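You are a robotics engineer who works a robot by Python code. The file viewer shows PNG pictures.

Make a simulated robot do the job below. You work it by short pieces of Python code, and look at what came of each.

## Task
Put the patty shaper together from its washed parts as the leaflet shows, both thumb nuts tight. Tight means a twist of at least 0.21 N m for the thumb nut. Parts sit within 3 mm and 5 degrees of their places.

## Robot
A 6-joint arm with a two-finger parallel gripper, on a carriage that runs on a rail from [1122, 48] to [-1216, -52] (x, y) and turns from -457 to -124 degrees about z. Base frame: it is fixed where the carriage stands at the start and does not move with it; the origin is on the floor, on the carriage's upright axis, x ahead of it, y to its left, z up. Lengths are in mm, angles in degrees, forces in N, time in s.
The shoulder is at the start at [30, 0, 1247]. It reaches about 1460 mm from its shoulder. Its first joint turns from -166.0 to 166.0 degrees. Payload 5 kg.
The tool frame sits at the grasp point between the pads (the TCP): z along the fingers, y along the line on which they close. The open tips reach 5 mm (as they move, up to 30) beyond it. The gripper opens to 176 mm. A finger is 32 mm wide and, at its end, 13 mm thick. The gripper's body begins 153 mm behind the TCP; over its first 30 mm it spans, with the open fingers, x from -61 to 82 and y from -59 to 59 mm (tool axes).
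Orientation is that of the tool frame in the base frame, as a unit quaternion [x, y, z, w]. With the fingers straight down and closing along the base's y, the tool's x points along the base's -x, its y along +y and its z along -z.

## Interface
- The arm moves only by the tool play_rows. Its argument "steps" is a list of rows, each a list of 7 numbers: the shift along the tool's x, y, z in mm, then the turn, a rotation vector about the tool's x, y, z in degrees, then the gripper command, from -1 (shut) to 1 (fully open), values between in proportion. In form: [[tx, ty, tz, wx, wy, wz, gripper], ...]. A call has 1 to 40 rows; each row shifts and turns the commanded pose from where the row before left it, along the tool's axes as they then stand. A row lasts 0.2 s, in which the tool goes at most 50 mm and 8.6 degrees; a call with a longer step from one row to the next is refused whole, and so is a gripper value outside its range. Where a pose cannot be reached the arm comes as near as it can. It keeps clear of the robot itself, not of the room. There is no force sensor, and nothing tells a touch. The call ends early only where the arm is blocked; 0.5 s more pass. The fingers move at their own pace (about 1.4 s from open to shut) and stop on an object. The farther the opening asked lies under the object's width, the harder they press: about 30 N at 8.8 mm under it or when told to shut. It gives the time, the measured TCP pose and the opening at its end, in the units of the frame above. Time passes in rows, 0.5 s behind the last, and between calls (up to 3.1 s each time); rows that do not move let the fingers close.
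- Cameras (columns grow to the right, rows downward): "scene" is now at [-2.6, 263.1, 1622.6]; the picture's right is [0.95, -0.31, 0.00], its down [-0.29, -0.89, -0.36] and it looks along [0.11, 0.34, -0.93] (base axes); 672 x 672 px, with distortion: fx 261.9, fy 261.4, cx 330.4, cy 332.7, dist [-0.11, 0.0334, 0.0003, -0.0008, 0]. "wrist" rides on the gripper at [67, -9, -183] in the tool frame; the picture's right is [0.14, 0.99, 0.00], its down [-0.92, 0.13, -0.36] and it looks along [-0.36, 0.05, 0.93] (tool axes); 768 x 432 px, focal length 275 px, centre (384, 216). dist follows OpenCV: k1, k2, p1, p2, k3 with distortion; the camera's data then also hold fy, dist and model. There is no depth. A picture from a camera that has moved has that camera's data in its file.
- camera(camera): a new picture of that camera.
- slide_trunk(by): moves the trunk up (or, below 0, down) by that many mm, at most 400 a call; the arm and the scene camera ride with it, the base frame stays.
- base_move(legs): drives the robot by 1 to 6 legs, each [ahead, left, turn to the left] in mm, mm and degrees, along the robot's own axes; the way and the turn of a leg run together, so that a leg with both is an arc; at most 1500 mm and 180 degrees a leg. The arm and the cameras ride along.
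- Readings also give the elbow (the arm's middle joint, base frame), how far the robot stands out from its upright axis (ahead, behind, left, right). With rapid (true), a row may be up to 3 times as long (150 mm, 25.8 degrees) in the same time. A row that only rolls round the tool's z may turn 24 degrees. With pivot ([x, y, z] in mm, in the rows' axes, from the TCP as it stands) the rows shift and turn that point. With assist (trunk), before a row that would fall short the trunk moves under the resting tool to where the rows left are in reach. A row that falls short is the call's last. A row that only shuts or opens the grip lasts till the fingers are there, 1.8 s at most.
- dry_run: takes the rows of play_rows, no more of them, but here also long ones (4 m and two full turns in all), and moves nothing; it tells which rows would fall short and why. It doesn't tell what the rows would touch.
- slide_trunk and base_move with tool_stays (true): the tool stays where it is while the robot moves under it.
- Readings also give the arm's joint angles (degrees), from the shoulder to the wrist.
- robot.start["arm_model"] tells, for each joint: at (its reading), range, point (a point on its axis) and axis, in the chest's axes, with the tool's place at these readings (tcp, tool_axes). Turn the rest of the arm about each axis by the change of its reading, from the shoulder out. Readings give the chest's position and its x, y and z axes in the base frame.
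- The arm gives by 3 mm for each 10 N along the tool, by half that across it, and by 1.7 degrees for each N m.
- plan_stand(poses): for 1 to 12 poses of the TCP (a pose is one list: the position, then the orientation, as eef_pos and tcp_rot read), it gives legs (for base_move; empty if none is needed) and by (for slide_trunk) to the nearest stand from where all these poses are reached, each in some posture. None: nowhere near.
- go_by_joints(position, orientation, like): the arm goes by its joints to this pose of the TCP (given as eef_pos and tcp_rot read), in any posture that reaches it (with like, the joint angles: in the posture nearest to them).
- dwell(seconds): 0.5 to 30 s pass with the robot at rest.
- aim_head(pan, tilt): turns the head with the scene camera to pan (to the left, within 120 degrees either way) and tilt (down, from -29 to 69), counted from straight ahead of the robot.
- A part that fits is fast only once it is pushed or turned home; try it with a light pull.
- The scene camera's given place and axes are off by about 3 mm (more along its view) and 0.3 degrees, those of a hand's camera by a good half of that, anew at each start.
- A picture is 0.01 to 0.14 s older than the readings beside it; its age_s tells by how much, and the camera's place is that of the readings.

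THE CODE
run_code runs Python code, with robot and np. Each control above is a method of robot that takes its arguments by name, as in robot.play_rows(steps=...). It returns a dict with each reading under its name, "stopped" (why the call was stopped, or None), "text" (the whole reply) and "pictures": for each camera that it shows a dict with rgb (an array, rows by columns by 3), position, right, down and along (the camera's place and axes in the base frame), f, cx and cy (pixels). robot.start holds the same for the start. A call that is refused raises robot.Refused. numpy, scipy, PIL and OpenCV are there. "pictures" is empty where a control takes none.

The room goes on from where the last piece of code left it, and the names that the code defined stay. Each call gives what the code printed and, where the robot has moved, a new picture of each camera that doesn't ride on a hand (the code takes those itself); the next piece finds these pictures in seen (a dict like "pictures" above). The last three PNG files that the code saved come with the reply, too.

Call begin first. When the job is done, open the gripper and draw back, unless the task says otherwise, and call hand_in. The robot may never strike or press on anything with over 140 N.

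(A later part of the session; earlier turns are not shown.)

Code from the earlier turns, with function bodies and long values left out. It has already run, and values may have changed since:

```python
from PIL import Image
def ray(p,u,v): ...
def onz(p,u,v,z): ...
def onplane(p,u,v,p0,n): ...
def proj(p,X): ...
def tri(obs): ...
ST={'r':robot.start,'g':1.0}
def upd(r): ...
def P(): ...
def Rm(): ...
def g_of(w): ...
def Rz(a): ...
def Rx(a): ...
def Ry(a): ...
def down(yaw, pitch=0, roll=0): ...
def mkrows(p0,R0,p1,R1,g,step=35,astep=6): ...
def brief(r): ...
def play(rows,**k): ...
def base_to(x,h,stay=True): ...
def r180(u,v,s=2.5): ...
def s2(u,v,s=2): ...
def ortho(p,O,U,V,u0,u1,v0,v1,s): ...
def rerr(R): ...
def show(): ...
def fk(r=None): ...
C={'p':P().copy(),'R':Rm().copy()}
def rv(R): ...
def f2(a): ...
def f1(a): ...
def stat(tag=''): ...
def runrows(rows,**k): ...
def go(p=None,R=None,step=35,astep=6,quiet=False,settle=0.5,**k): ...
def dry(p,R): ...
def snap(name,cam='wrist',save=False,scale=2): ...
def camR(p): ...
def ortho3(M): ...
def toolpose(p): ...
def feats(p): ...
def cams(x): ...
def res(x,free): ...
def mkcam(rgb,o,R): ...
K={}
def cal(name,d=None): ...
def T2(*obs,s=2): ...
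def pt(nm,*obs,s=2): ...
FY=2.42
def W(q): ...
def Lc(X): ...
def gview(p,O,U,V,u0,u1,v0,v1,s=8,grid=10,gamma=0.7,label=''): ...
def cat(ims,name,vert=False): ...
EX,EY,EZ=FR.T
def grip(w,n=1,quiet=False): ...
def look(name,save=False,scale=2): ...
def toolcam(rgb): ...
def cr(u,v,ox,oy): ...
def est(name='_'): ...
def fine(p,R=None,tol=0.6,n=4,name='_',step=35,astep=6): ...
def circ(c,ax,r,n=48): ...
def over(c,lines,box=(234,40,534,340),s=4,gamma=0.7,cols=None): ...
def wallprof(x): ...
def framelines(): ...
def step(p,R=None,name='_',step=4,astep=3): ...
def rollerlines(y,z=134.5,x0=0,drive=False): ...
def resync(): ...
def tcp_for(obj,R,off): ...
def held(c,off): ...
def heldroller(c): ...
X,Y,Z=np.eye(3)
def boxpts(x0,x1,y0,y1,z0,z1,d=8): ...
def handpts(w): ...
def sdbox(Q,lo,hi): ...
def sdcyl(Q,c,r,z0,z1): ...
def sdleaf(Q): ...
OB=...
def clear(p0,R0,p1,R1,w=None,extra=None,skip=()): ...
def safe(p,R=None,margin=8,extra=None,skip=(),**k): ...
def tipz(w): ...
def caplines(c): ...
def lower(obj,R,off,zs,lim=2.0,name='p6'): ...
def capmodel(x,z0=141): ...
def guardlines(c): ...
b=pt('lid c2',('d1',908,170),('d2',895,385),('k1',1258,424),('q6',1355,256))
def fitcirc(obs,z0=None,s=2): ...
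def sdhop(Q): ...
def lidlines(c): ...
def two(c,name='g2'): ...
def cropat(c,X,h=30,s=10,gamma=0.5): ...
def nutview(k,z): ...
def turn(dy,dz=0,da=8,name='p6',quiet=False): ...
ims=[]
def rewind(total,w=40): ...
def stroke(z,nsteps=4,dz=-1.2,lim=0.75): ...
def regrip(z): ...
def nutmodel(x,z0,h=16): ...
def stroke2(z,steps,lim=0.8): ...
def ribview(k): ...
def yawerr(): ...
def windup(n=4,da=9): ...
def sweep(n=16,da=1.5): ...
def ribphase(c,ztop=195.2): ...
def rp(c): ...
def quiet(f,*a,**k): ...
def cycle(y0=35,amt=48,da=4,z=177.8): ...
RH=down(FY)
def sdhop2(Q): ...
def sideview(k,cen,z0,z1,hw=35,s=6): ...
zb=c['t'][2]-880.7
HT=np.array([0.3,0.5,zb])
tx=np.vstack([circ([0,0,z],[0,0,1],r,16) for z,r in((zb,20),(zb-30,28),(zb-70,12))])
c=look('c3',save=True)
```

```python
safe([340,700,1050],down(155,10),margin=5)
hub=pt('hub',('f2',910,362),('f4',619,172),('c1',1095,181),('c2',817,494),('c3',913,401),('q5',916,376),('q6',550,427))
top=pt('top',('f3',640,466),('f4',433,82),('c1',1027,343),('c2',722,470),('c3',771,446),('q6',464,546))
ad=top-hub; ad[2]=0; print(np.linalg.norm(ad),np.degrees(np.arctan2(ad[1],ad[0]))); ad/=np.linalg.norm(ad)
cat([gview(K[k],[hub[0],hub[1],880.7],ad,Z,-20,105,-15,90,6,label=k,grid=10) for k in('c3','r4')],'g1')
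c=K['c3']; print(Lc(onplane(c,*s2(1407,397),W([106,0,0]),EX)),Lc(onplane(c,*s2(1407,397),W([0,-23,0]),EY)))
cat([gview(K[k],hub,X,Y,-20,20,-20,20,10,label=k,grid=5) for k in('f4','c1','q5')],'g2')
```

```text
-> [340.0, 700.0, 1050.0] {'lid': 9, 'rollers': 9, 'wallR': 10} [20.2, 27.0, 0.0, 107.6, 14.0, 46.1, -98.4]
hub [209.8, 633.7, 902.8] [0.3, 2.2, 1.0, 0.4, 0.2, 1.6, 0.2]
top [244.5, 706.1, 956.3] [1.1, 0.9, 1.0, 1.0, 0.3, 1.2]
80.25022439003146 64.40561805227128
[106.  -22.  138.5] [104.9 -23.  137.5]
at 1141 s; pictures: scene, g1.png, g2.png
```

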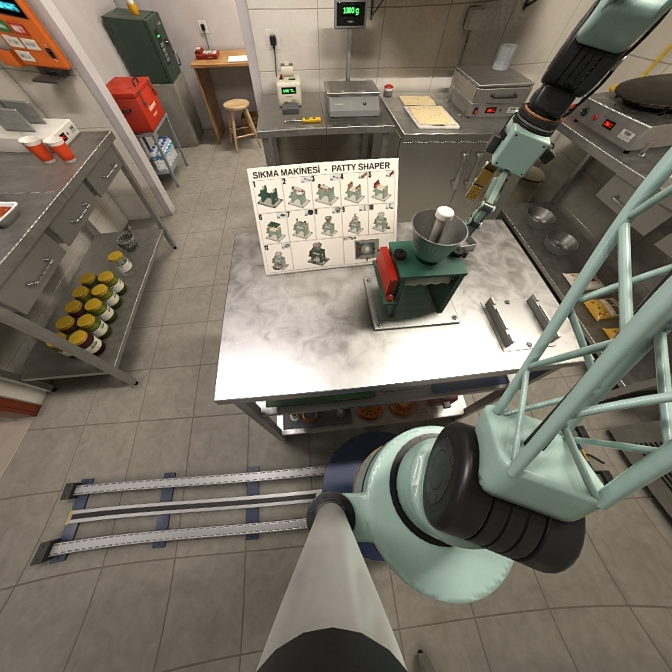

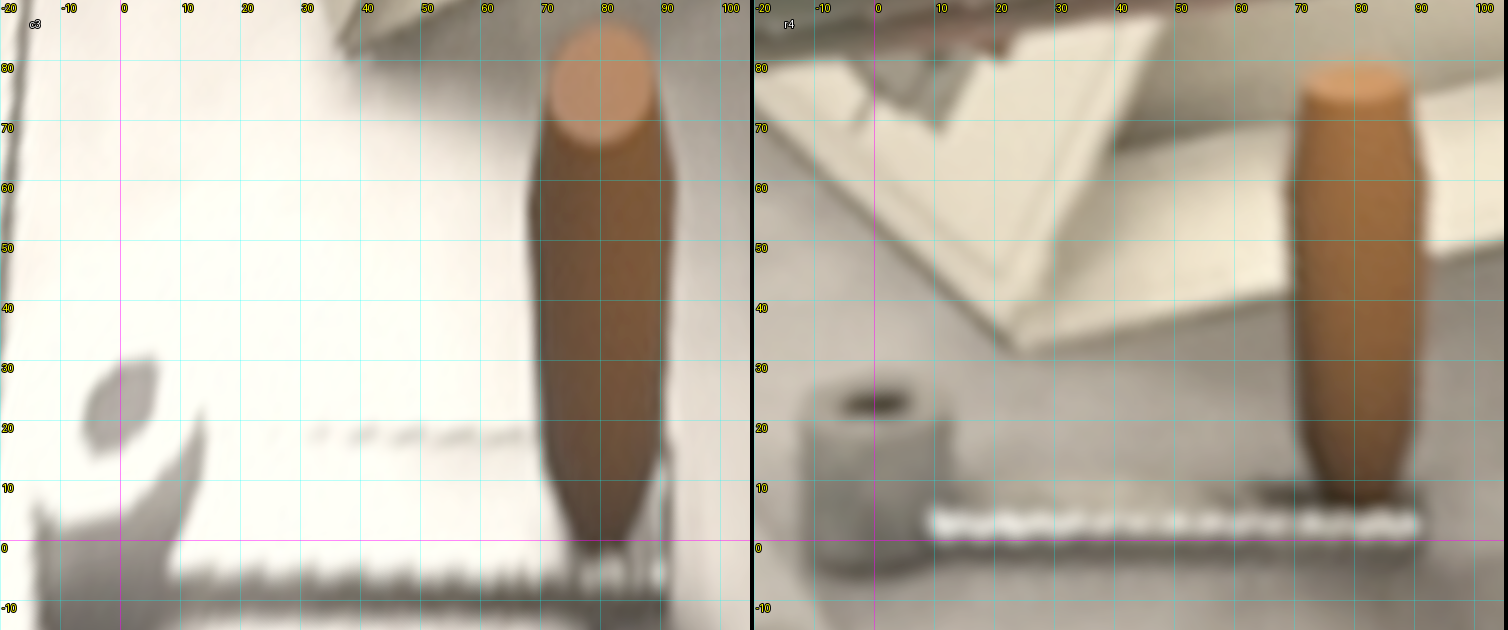

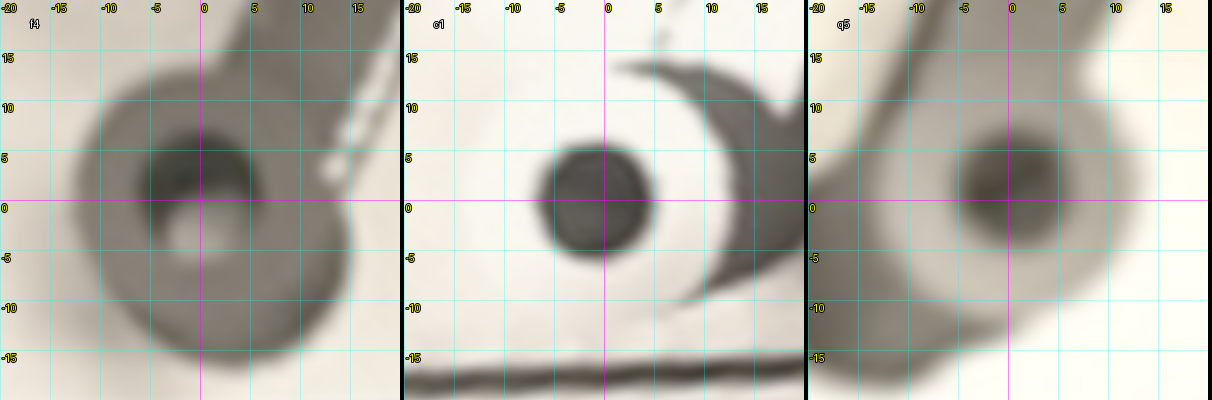

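```python
del OB['crank']
RK=down(154.4)
grip(44)
safe([top[0]+10,top[1],1030],RK)
tk=np.array([top[0],top[1],947.0])+RK[:,1]*-0.4
print(clear(C['p'],RK,tk,RK))
c=fine(tk+[0,0,45],RK,n=2,step=15,name='p1')
gview(c,top,-RK[:,0],RK[:,1],-30,30,-30,30,8,grid=5).save('g2.png')
c=fine(tk,RK,n=2,step=10,name='p1')
grip(22); grip(0); upd(robot.dwell(seconds=0.5)); c=look('p2'); print(c['t'],ST['r']['opening'])
step(C['p']+[0,0,12],step=4,name='p3')
cat([over(K[k],[],box=(284,100,564,260),s=2.6) for k in('p2','p3')],'g1')
```

```text
grip 44 -> 43.9 t 1142.9
-> [254.5, 706.1, 1030.0] {'lid': 65, 'wallR': 69, 'rollers': 83} [8.7, 27.1, 0.0, 110.1, 0.3, 42.9, -76.9]
{'tray': 36, 'table': 37, 'lid': 57}
fine 1 local [90.7, 185.8, 112.8] err [-1.0, 0.4, 0.8] [0.05, 0.24, 0.06] t 1147.1 op 43.9 j [8.0, 29.1, 0.0, 111.9, 0.4, 39.0, -76.2]
fine 1 local [92.4, 186.2, 67.0] err [0.7, 0.7, -0.0] [0.09, 0.21, 0.13] t 1150.0 op 43.9 j [8.2, 32.2, 0.0, 113.5, 0.5, 34.4, -76.5]
grip 22 -> 24.7 t 1150.7
grip 0 -> 25.4 t 1151.5
[245.1 706.5 946.7] 25.4
cmd [91.7, 185.4, 79.0] at [92.7, 182.8, 79.1] d [1.0, -2.6, 0.1] dR [0.11, 0.24, 0.13] op 25.4 t 1153.6
at 1154 s; pictures: scene, g2.png, g1.png
```

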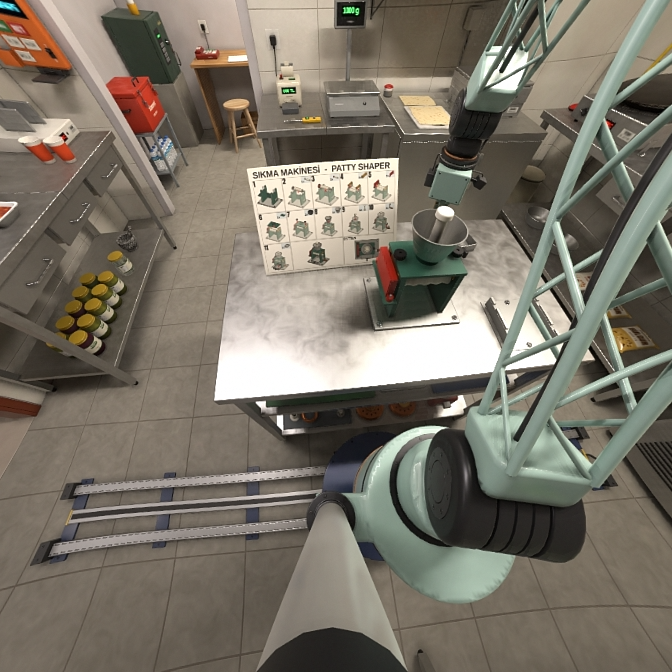

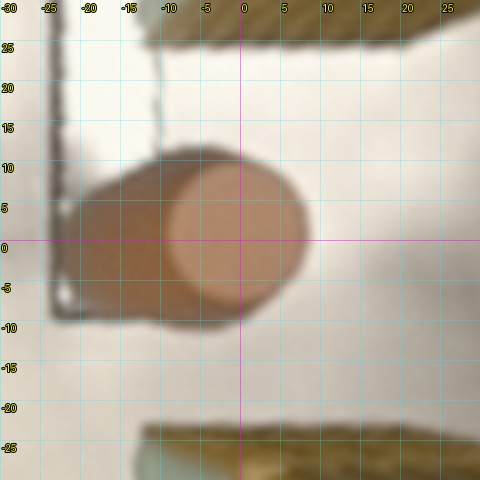

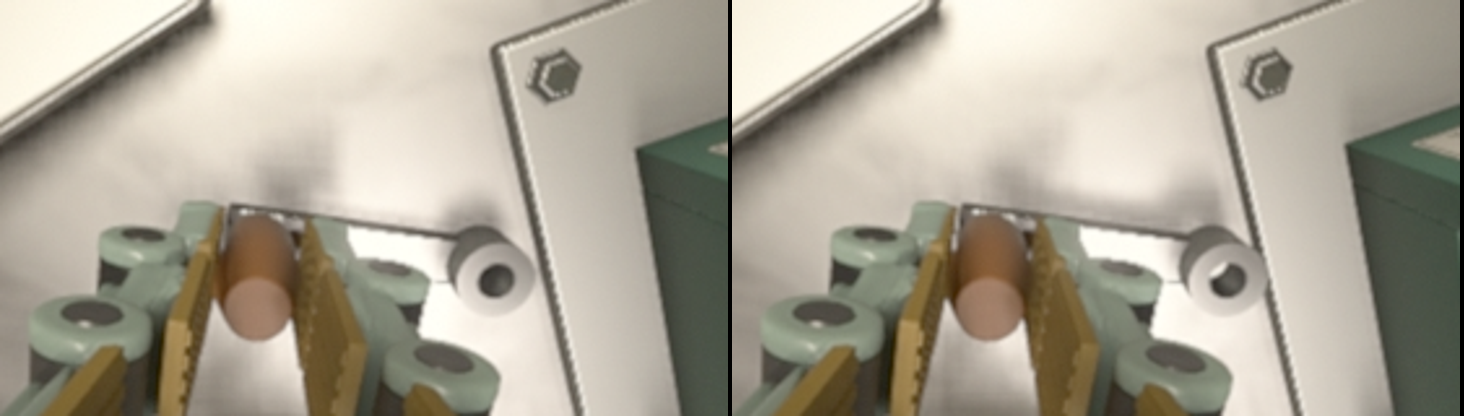

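```python
kx=np.vstack([boxpts(-13,13,-12,95,44,66.5),boxpts(-12,12,-12,12,-10,44)])
go(C['p']+[0,5,55],step=15,quiet=True,settle=0)
safe([400,690,1014],RK,extra=kx,step=25,settle=0)
RK2=down(FY+90)
safe([560,610,1000],RK2,extra=kx,step=25,astep=5)
c=fine([560,610,955],RK2,n=2,step=12,name='p1')
c=step([560,610,948]); c=step([560,610,945.5])
grip(46); upd(robot.dwell(seconds=0.5))
go(C['p']+[0,0,60],step=15,quiet=True)
safe([500,620,1010],RK2); grip(100); c=look('k3')
base_to(450,95); resync()
safe([490,610,1000],down(FY,15)); c=look('k4')
cat([gview(K[k],[480,607,902.8],X,Y,-30,110,-30,30,8,label=k,grid=5) for k in('k3','k4')],'g1',True)
```

```text
-> [400.0, 690.0, 1014.0] {'tray': 36, 'wallR': 36, 'rollers': 49} [20.7, 29.7, 0.0, 107.1, 0.7, 43.4, -89.1]
-> [560.0, 610.0, 1000.0] {'tray': 32, 'table': 54, 'rack': 88} [34.6, 31.4, 0.0, 105.7, -0.1, 43.0, -40.6]
fine 1 local [402.5, 74.8, 75.0] err [-0.1, -0.9, -0.0] [-0.16, 0.06, -0.46] t 1163.1 op 25.4 j [34.6, 34.4, 0.0, 107.2, -0.2, 38.5, -40.0]
cmd [402.6, 75.7, 68.0] at [404.7, 76.0, 67.9] d [2.0, 0.3, -0.1] dR [-0.2, 0.03, -0.29] op 25.4 t 1164.3
cmd [402.6, 75.7, 65.5] at [404.4, 75.9, 67.9] d [1.7, 0.2, 2.4] dR [-0.17, 0.03, -0.31] op 25.4 t 1165.1
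grip 46 -> 45.9 t 1166.0
-> [500.0, 620.0, 1010.0] {'tray': 88, 'table': 96, 'rack': 105} [30.2, 29.4, 0.0, 108.9, -0.1, 41.8, -35.6]
grip 100 -> 100.3 t 1170.4
t 1180.0 p [500.3, 620.8, 1007.8] q [0.72, -0.694, -0.003, 0.003] open 100.3 j [9.5, 21.1, 0.0, 125.3, 0.8, 33.6, -7.6] 
[459.8, 23.1, 94.9]
-> [490.0, 610.0, 1000.0] {'tray': 62, 'rack': 65, 'table': 90} [-0.4, 21.7, 0.0, 128.0, -27.0, 34.0, 115.6]
at 1185 s; pictures: scene, g1.png
```

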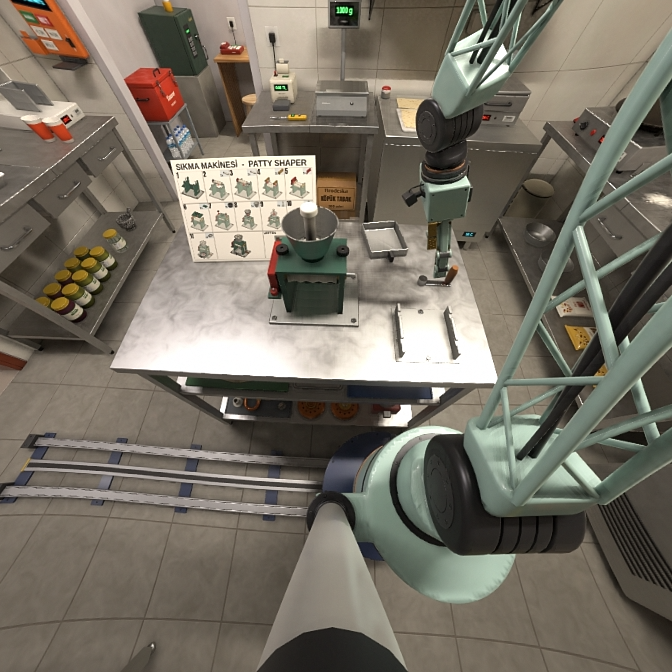

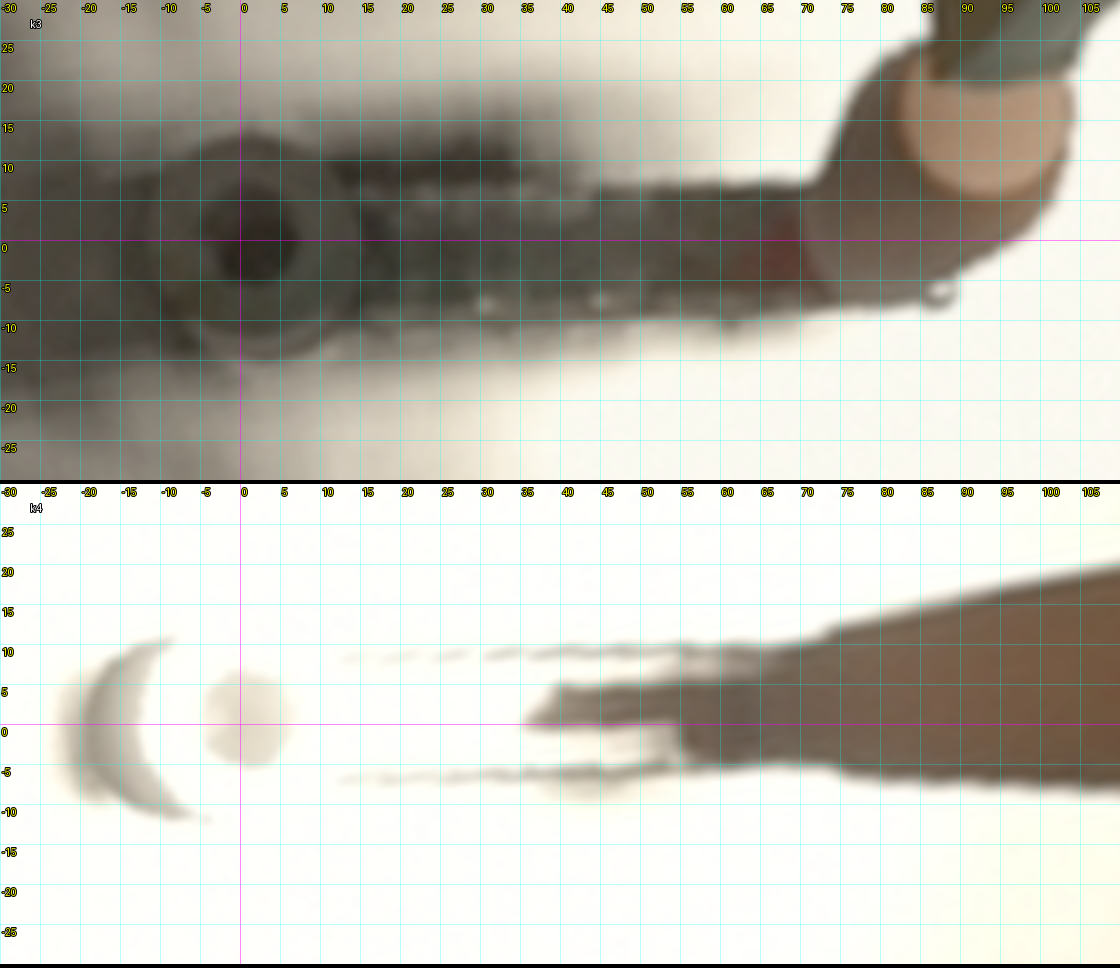

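```python
c=look('k0',save=True)
print(f1(c['t']), f1(Lc(c['t'])))
r=robot.camera(camera='scene'); Image.fromarray(r['pictures']['scene']['rgb']).resize((1344,1344),Image.BICUBIC).save('sc.png')
im=gview(c,np.array([0,0,902.8]),X,Y,440,600,560,660,s=7,label='z=902.8'); im.save('g.png')
```

```text
[490.6, 608.9, 998.0] [333.3, 77.5, 118.0]
at 1185 s; pictures: k0.png, sc.png, g.png
```

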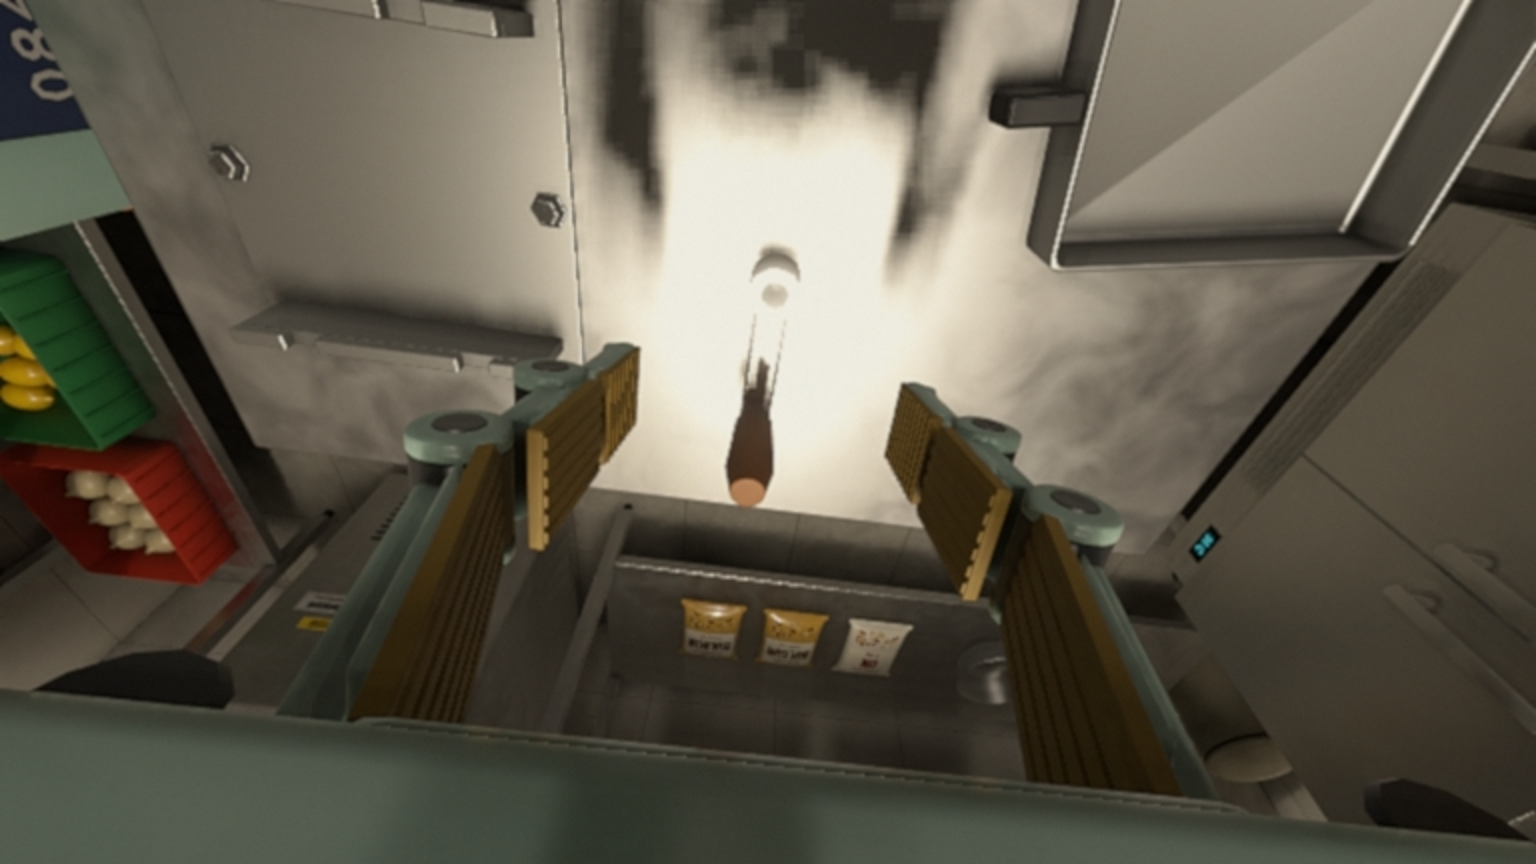

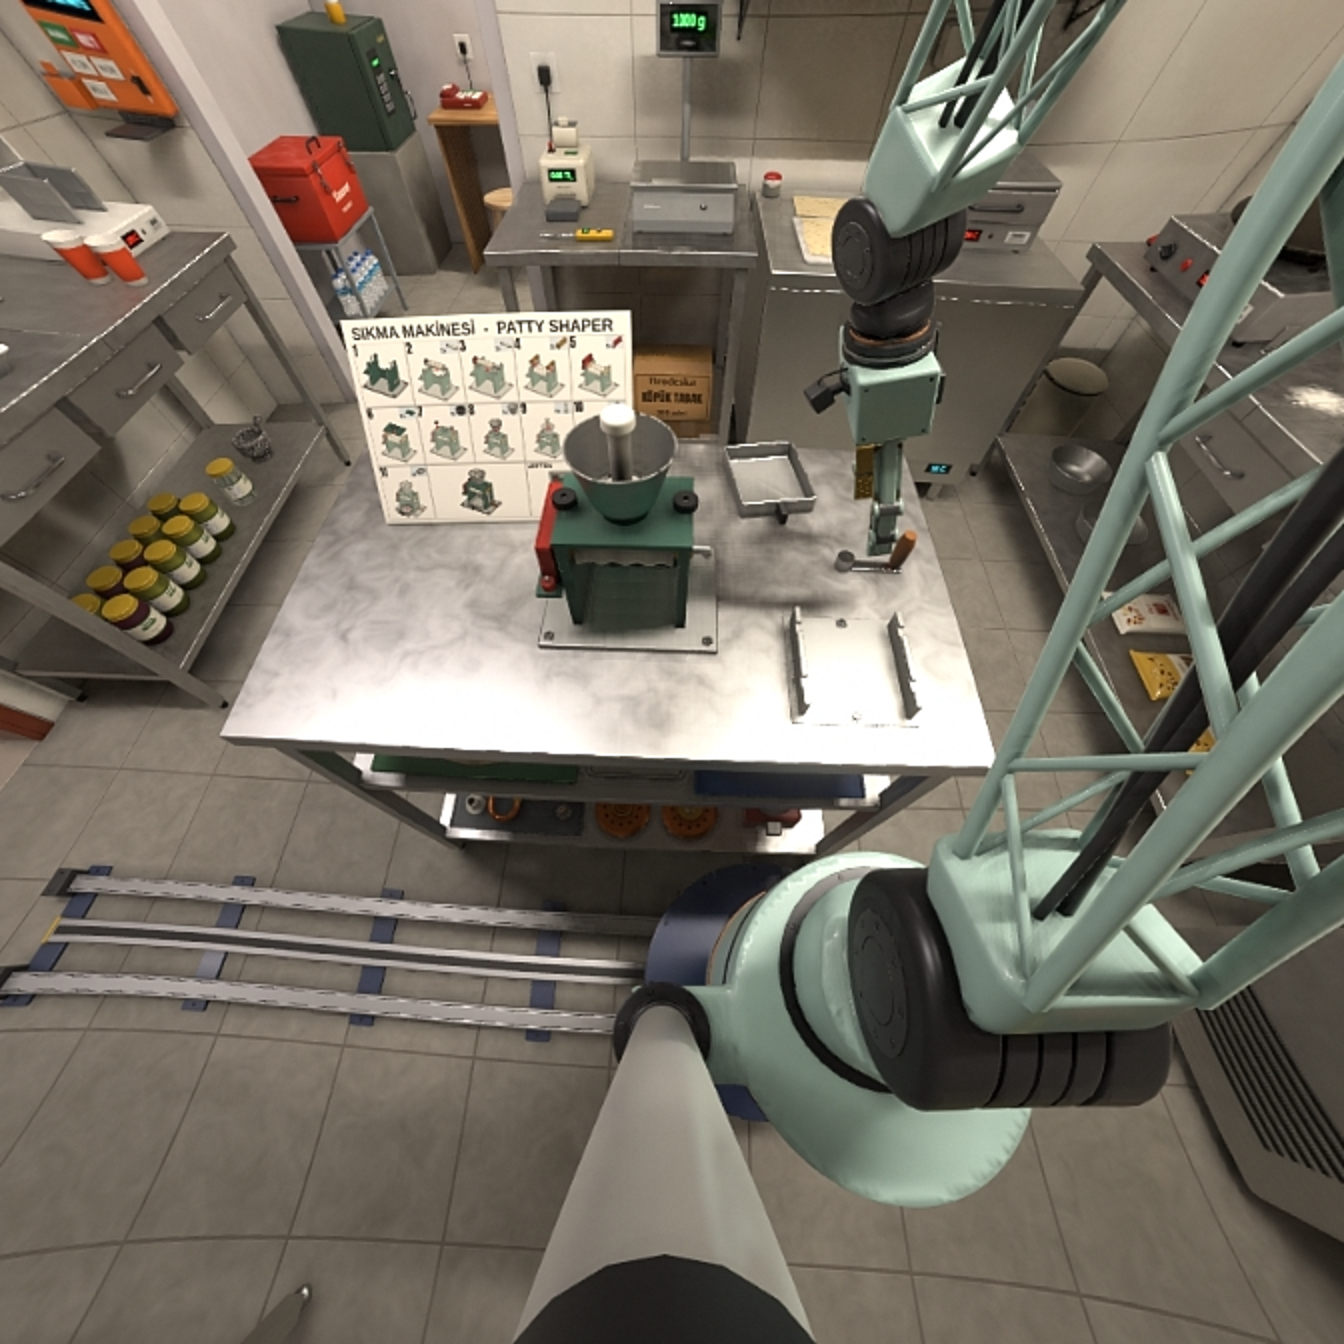

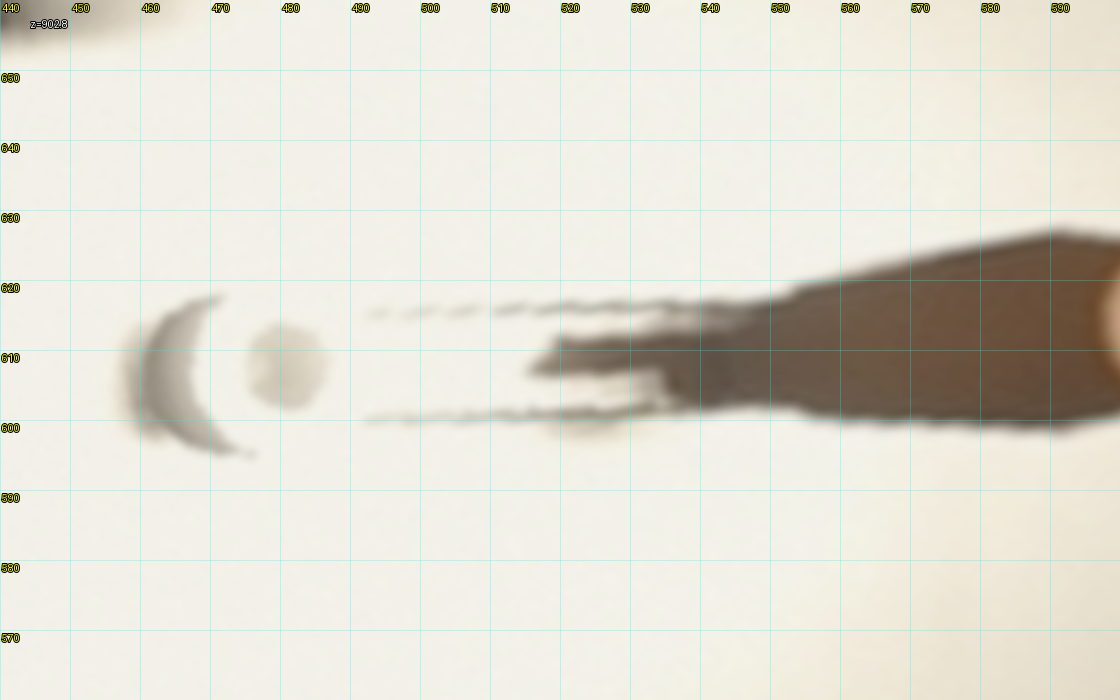

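```python
sc=r['pictures']['scene']
for nm,(u,v) in dict(a=(1095,245),b=(1344,520),c=(905,450),d=(995,768)).items():
    print(nm,f1(onz(sc,u/2,v/2,880)))
Rg=down(FY,12)
Rm_=down(FY,12-90)
HUB=np.array([481.0,607.6,902.8])
rows=mkrows(C['p'],C['R'],np.array([481,607.6,912.]),Rg,ST['g'],500,60)
rows+=mkrows(np.array([481,607.6,912.]),Rg,np.array([490,590,990.]),down(FY,-30),ST['g'],50,8)
rows+=mkrows(np.array([490,590,990.]),down(FY,-30),W([220,-23,140]),Rm_,ST['g'],50,8)
rows+=mkrows(W([220,-23,140]),Rm_,W([115,-23,140]),Rm_,ST['g'],50,8)
print(robot.dry_run(steps=rows)['text'])
```

```text
a [1435.5, 2020.5, 880.0]
b [1431.0, 814.4, 880.0]
c [640.3, 918.1, 880.0]
d [656.4, 290.0, 880.0]
every row is in reach
at 1185 s; pictures: scene
```

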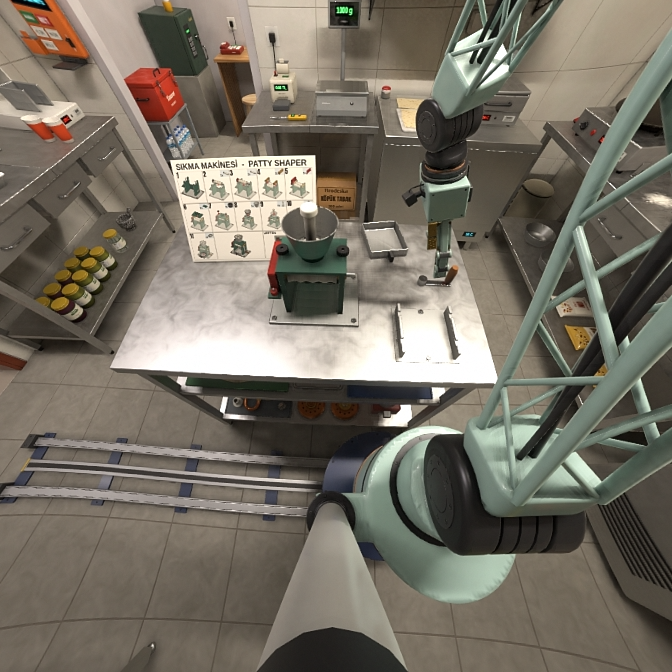

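```python
safe([470,570,1030],down(FY,-30))
safe(W([220,-23,160]),Rm_)
c=look('s1',save=True); print(f1(Lc(c['t'])), ST['r']['elbow'] if 'elbow' in ST['r'] else ST['r'].keys())
```

```text
-> [470.0, 570.0, 1030.0] {'tray': 64, 'rack': 65, 'table': 90} [23.7, 22.0, 0.0, 128.1, 38.3, 48.7, 38.2]
-> [381.7, 503.7, 1040.0] {'rack': 74, 'rollers': 86, 'tray': 104} [33.0, 41.2, 0.0, 135.6, 58.8, 79.6, 2.8]
[219.9, -22.1, 159.7] [672.9, 456.6, 1575.4]
at 1190 s; pictures: scene, s1.png
```

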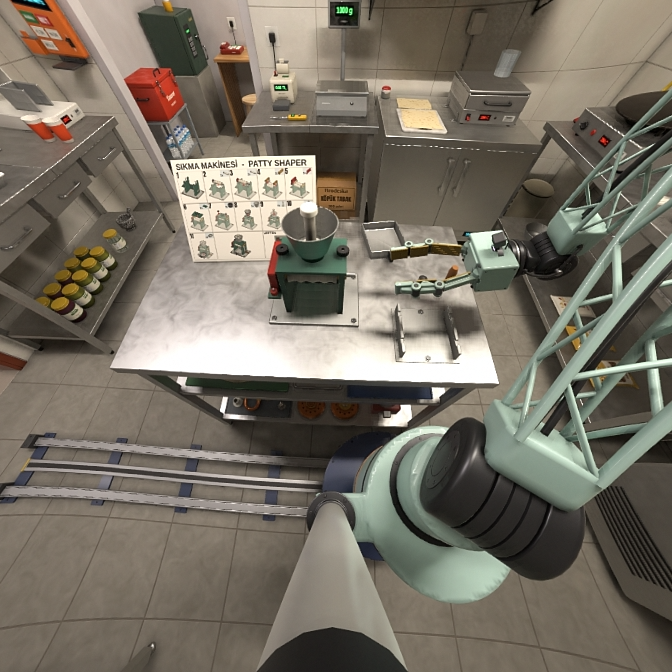

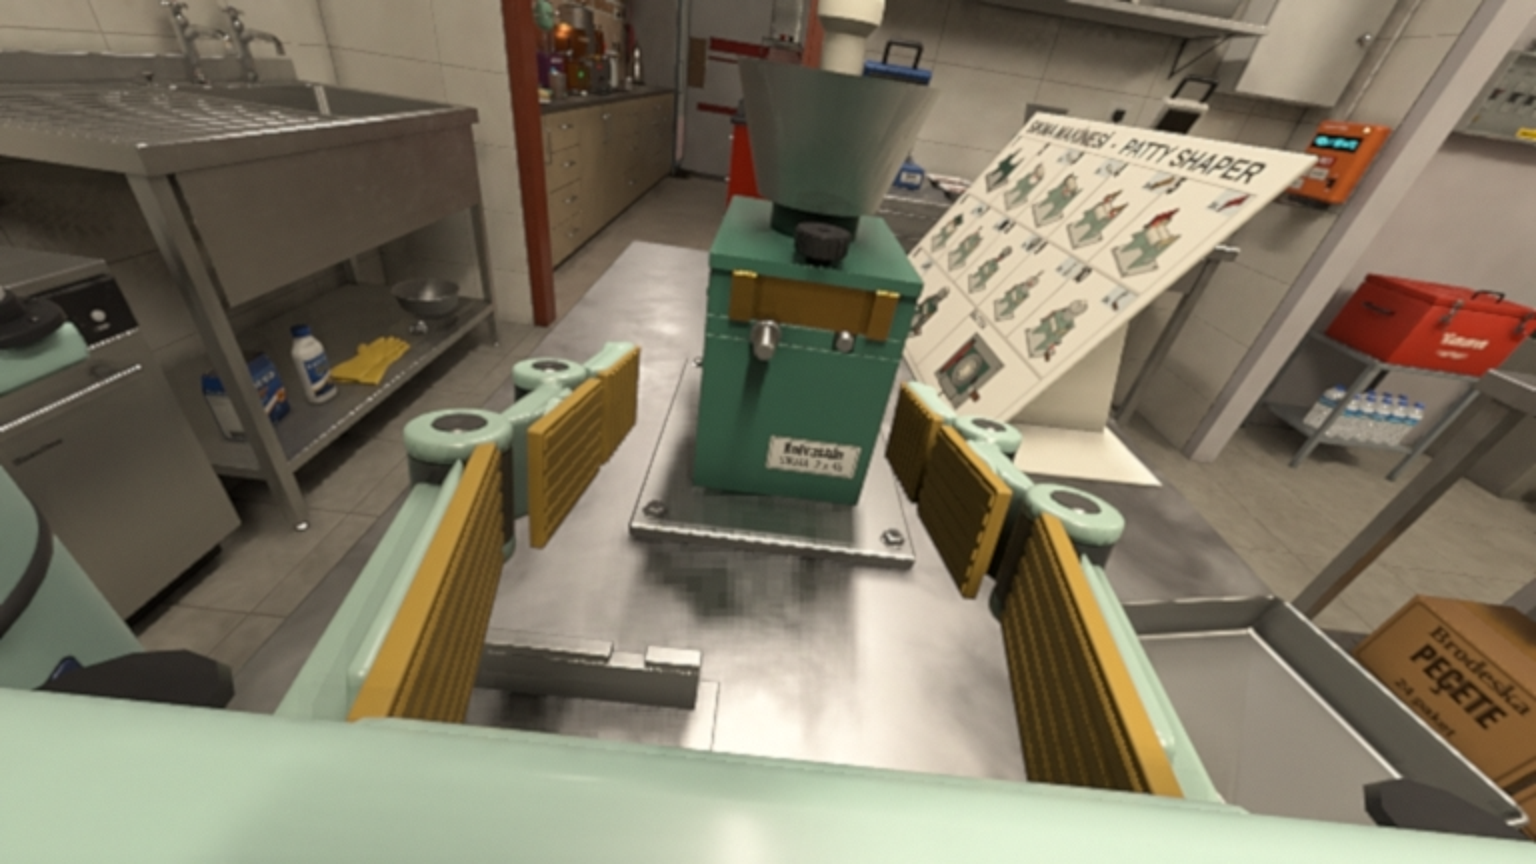

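```python
safe(W([135,-23,135]),Rm_)
c=look('s2'); print(f1(Lc(c['t'])))
safe(W([135,-23,108]),down(FY,5-90))
c=look('s3'); print(f1(Lc(c['t'])),f1(Lc(c['position'])))
safe(W([135,-23,150]),down(FY,35-90))
c=look('s4'); print(f1(Lc(c['t'])),f1(Lc(c['position'])))
ims=[]
for k in ['s2','s3','s4']:
    ims.append(cat([gview(K[k],W([x,0,0]),EY,EZ,-45,0,115,160,s=10,grid=5,label=k+' x=%g'%x) for x in (84,105)],None,True))
cat(ims,'g')
```

```text
Traceback (most recent call last):
  File "code107", line 1, in <module>
    safe(W([135,-23,135]),Rm_)
    ~~~~^^^^^^^^^^^^^^^^^^^^^^
  File "code43", line 37, in safe
    if min(d.values())<margin: raise RuntimeError('too near %s'%d)
                               ^^^^^^^^^^^^^^^^^^^^^^^^^^^^^^^^^^^
RuntimeError: too near {'rollers': 0, 'wallR': 27, 'lid': 34}
at 1190 s; pictures: none, as the robot has not moved
```

```python
sk=('rollers',)
safe(W([140,-23,135]),Rm_,skip=sk)
c=look('s2'); print(f1(Lc(c['t'])))
safe(W([140,-23,108]),down(FY,5-90),skip=sk)
c=look('s3'); print(f1(Lc(c['t'])),f1(Lc(c['position'])))
safe(W([140,-23,150]),down(FY,35-90),skip=sk)
c=look('s4'); print(f1(Lc(c['t'])),f1(Lc(c['position'])))
ims=[]
for k in ['s2','s3','s4']:
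    ims.append(cat([gview(K[k],W([x,0,0]),EY,EZ,-45,0,115,160,s=10,grid=5,label=k+' x=%g'%x) for x in (84,105)],None,True))
cat(ims,'g')
```

```text
-> [301.8, 500.3, 1015.0] {'wallR': 32, 'lid': 37, 'studs': 44} [24.9, 43.8, 0.0, 140.1, 68.2, 76.5, -3.6]
[137.7, -22.7, 133.2]
-> [301.8, 500.3, 988.0] {'rack': 16, 'wallR': 32, 'lid': 37} [25.6, 51.2, 0.0, 138.7, 67.8, 81.1, -9.3]
[138.8, -22.9, 108.6] [314.7, -31.7, 191.5]
-> [301.8, 500.3, 1030.0] {'rack': 16, 'wallR': 30, 'lid': 34} [19.3, 27.5, 0.0, 140.9, 66.0, 59.1, 13.0]
[141.6, -22.7, 150.4] [252.3, -31.4, 310.3]
at 1195 s; pictures: scene, g.png
```

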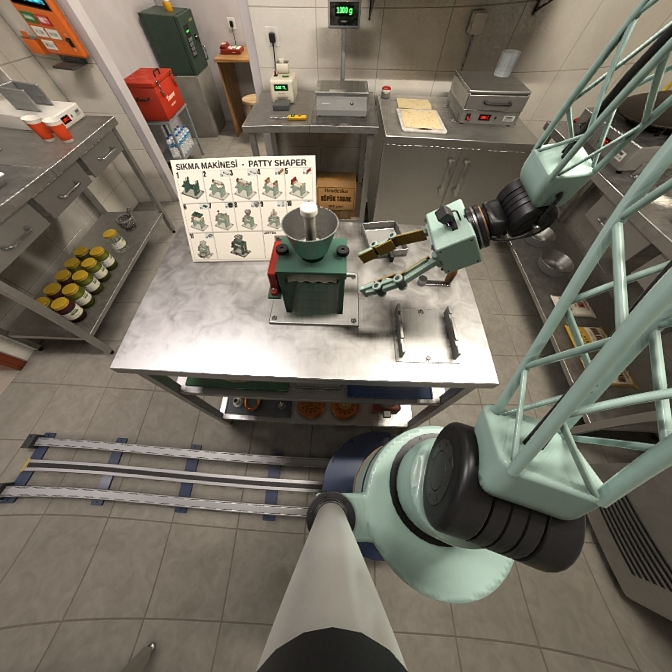

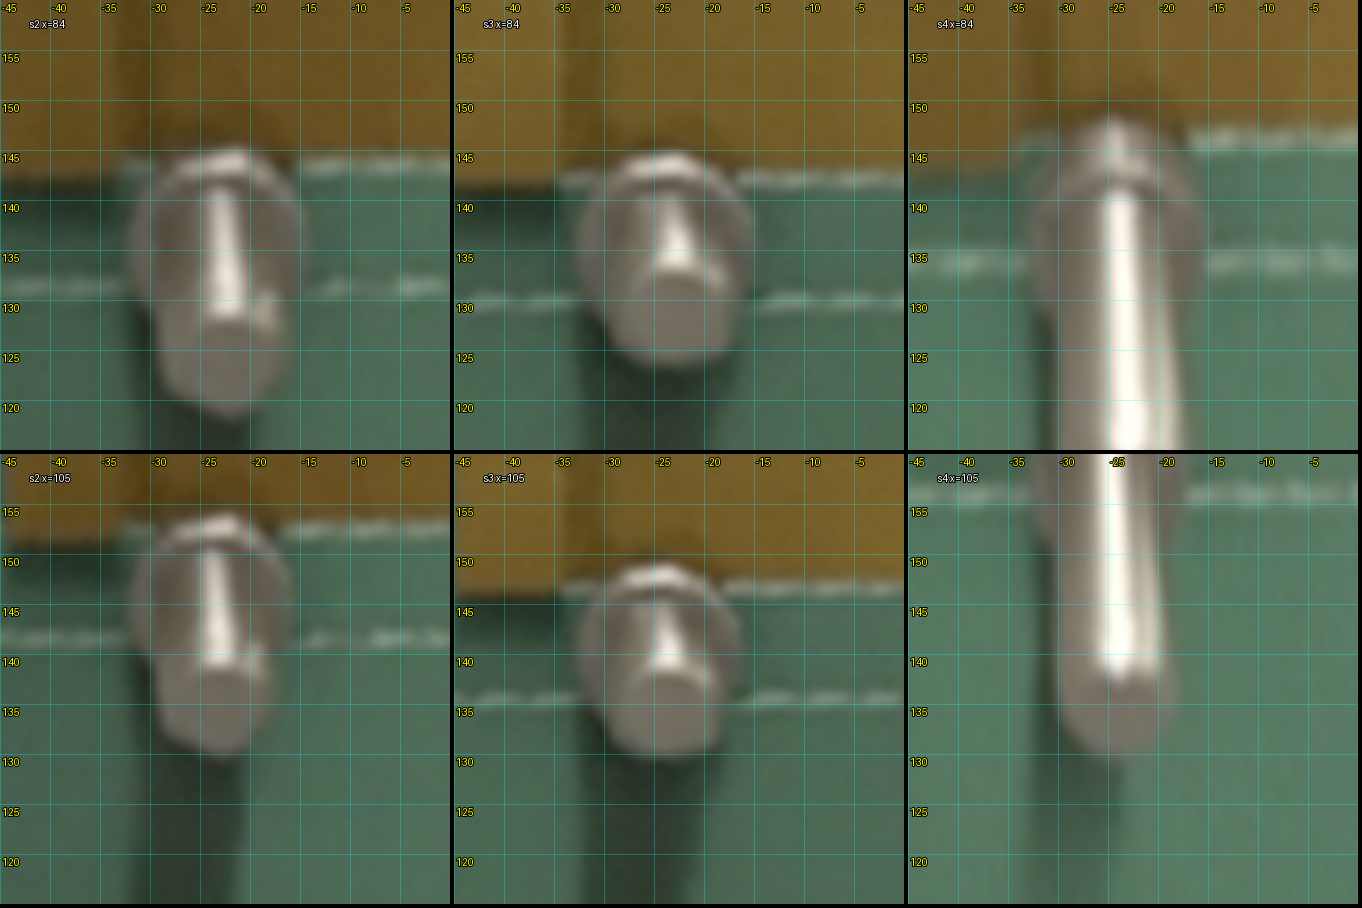

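```python
SH=np.array([105,-24.0,135.0])
safe(W([220,-23,170]),down(FY,-50),skip=sk)
safe([470,570,1030],down(FY,-20))
grip(56)
Rg=down(2.0,12)
Pg=np.array([481.0+3.1,607.7,914.3])
safe(Pg+[0,0,75],Rg)
c=fine(Pg+[0,0,32],Rg,name='k1')
a=gview(c,np.array([0,0,902.8]),X,Y,455,515,582,632,s=12,grid=5,gamma=1.6,label='z=902.8')
b=over(c,[circ(HUB,13),circ(HUB,6.25),circ(HUB-[0,0,22],13)],box=(304,100,464,300),s=3,gamma=1.2)
cat([a,b],'g')
```

```text
-> [381.7, 503.7, 1050.0] {'wallR': 30, 'lid': 34, 'nutR': 43} [26.1, 23.9, 0.0, 136.9, 54.1, 59.8, 20.6]
-> [470.0, 570.0, 1030.0] {'rack': 75, 'rollers': 84, 'tray': 105} [18.8, 18.8, 0.0, 129.2, 29.8, 41.9, 49.6]
grip 56 -> 55.5 t 1198.9
-> [484.1, 607.7, 989.3] {'tray': 63, 'rack': 72, 'table': 77} [0.8, 22.1, 0.0, 128.4, -22.6, 32.0, 111.5]
fine 3 local [326.9, 76.8, 66.1] err [0.2, 0.2, -0.2] [-0.06, -0.24, -0.16] t 1205.4 op 55.5 j [0.4, 25.9, 0.0, 129.8, -27.3, 27.6, 117.0]
Traceback (most recent call last):
  File "code109", line 10, in <module>
    b=over(c,[circ(HUB,13),circ(HUB,6.25),circ(HUB-[0,0,22],13)],box=(304,100,464,300),s=3,gamma=1.2)
              ~~~~^^^^^^^^
TypeError: circ() missing 1 required positional argument: 'r'
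at 1205 s; pictures: scene
```

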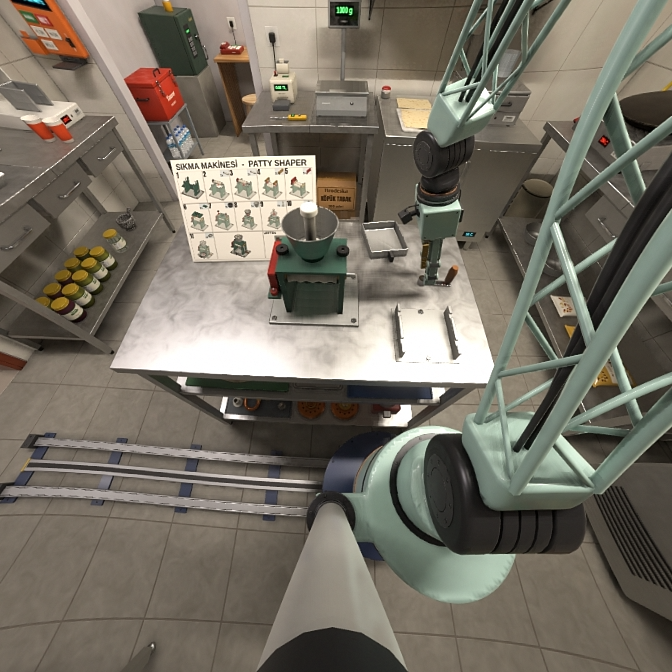

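```python
def ring(c0,n,r,N=40):
    n=np.array(n,float); n/=np.linalg.norm(n); u=np.cross(n,[0,1,0.01]); u/=np.linalg.norm(u); v=np.cross(n,u); t=np.linspace(0,2*np.pi,N+1)
    return np.array(c0)+r*(np.outer(np.cos(t),u)+np.outer(np.sin(t),v))
c=K['k1']
a=gview(c,np.array([0,0,902.8]),X,Y,455,515,582,632,s=12,grid=5,gamma=1.6,label='z=902.8')
b=over(c,[ring(HUB,Z,13),ring(HUB,Z,6.25),ring(HUB-[0,0,22],Z,13)],box=(304,100,464,300),s=4,gamma=1.2)
cat([a,b],'g')
```

```text
at 1205 s; pictures: g.png
```

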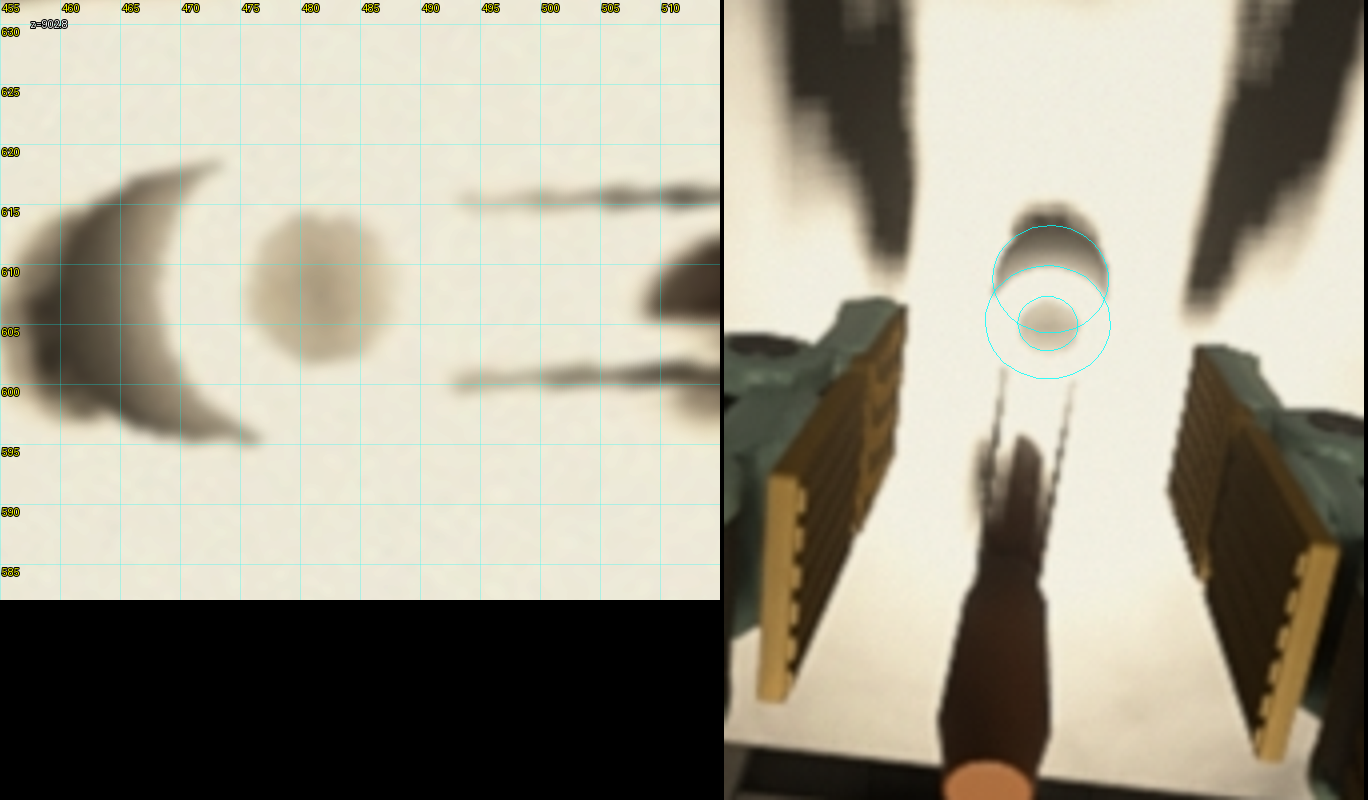

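```python
HUB=np.array([481.6,608.0,902.8])
Pg=np.array([HUB[0]+3.1,607.6,914.2])
c=fine(Pg+[0,0,6],Rg,step=10)
c=step(Pg+[0,0,2],Rg,step=2)
c=step(Pg,Rg,name='k2',step=2)
print(f1(c['t']))
```

```text
fine 3 local [326.9, 77.5, 39.9] err [-0.4, 1.0, -0.3] [0.39, -0.31, -0.02] t 1209.9 op 55.5 j [0.4, 28.2, 0.0, 130.9, -31.2, 24.2, 121.3]
cmd [327.3, 76.5, 36.2] at [327.4, 78.8, 37.4] d [0.1, 2.3, 1.2] dR [0.42, -0.16, -0.1] op 55.5 t 1211.1
cmd [327.3, 76.5, 34.2] at [327.1, 78.7, 35.6] d [-0.2, 2.2, 1.4] dR [0.37, -0.22, -0.08] op 55.5 t 1212.0
[484.4, 609.7, 915.6]
at 1212 s; pictures: scene
```

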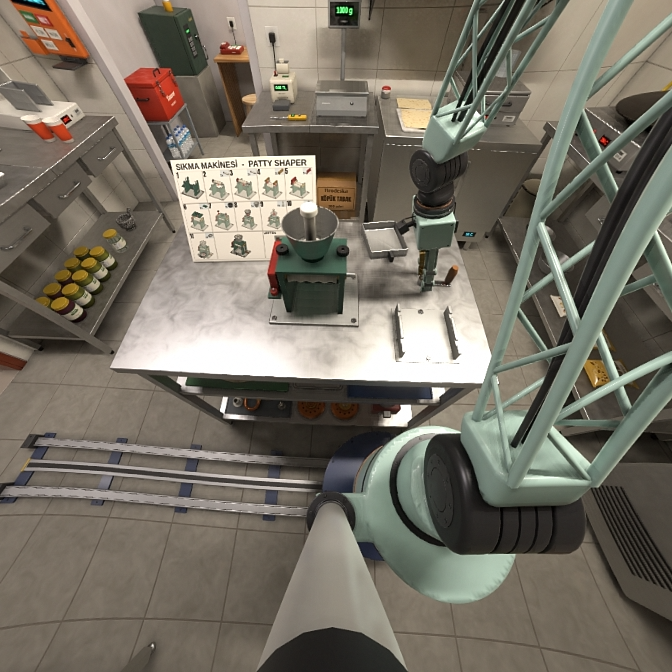

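```python
c=fine(Pg,Rg,step=2,name='k2',n=5)
print(f1(c['t']))
if abs(c['t'][1]-Pg[1])<1.3 and c['t'][2]<Pg[2]+0.9:
    grip(32); grip(0); upd(robot.dwell(seconds=0.5))
    c=look('k3',save=True); print(f1(c['t']),f2(rv(c['R']@Rg.T)),ST['r']['opening'])
    a=gview(c,np.array([0,0,902.8]),X,Y,455,515,582,632,s=12,grid=5,gamma=1.6,label='z=902.8'); a.save('g.png')
```

```text
fine 4 local [327.0, 76.4, 33.9] err [-0.3, -0.1, -0.3] [-0.11, -0.31, -0.07] t 1216.9 op 55.5 j [0.4, 28.8, 0.0, 130.8, -31.2, 24.2, 121.3]
[484.4, 607.5, 913.9]
grip 32 -> 32.2 t 1217.6
grip 0 -> 25.7 t 1218.4
[484.4, 607.4, 913.9] [-0.11, -0.31, -0.1] 25.7
at 1219 s; pictures: scene, k3.png, g.png
```

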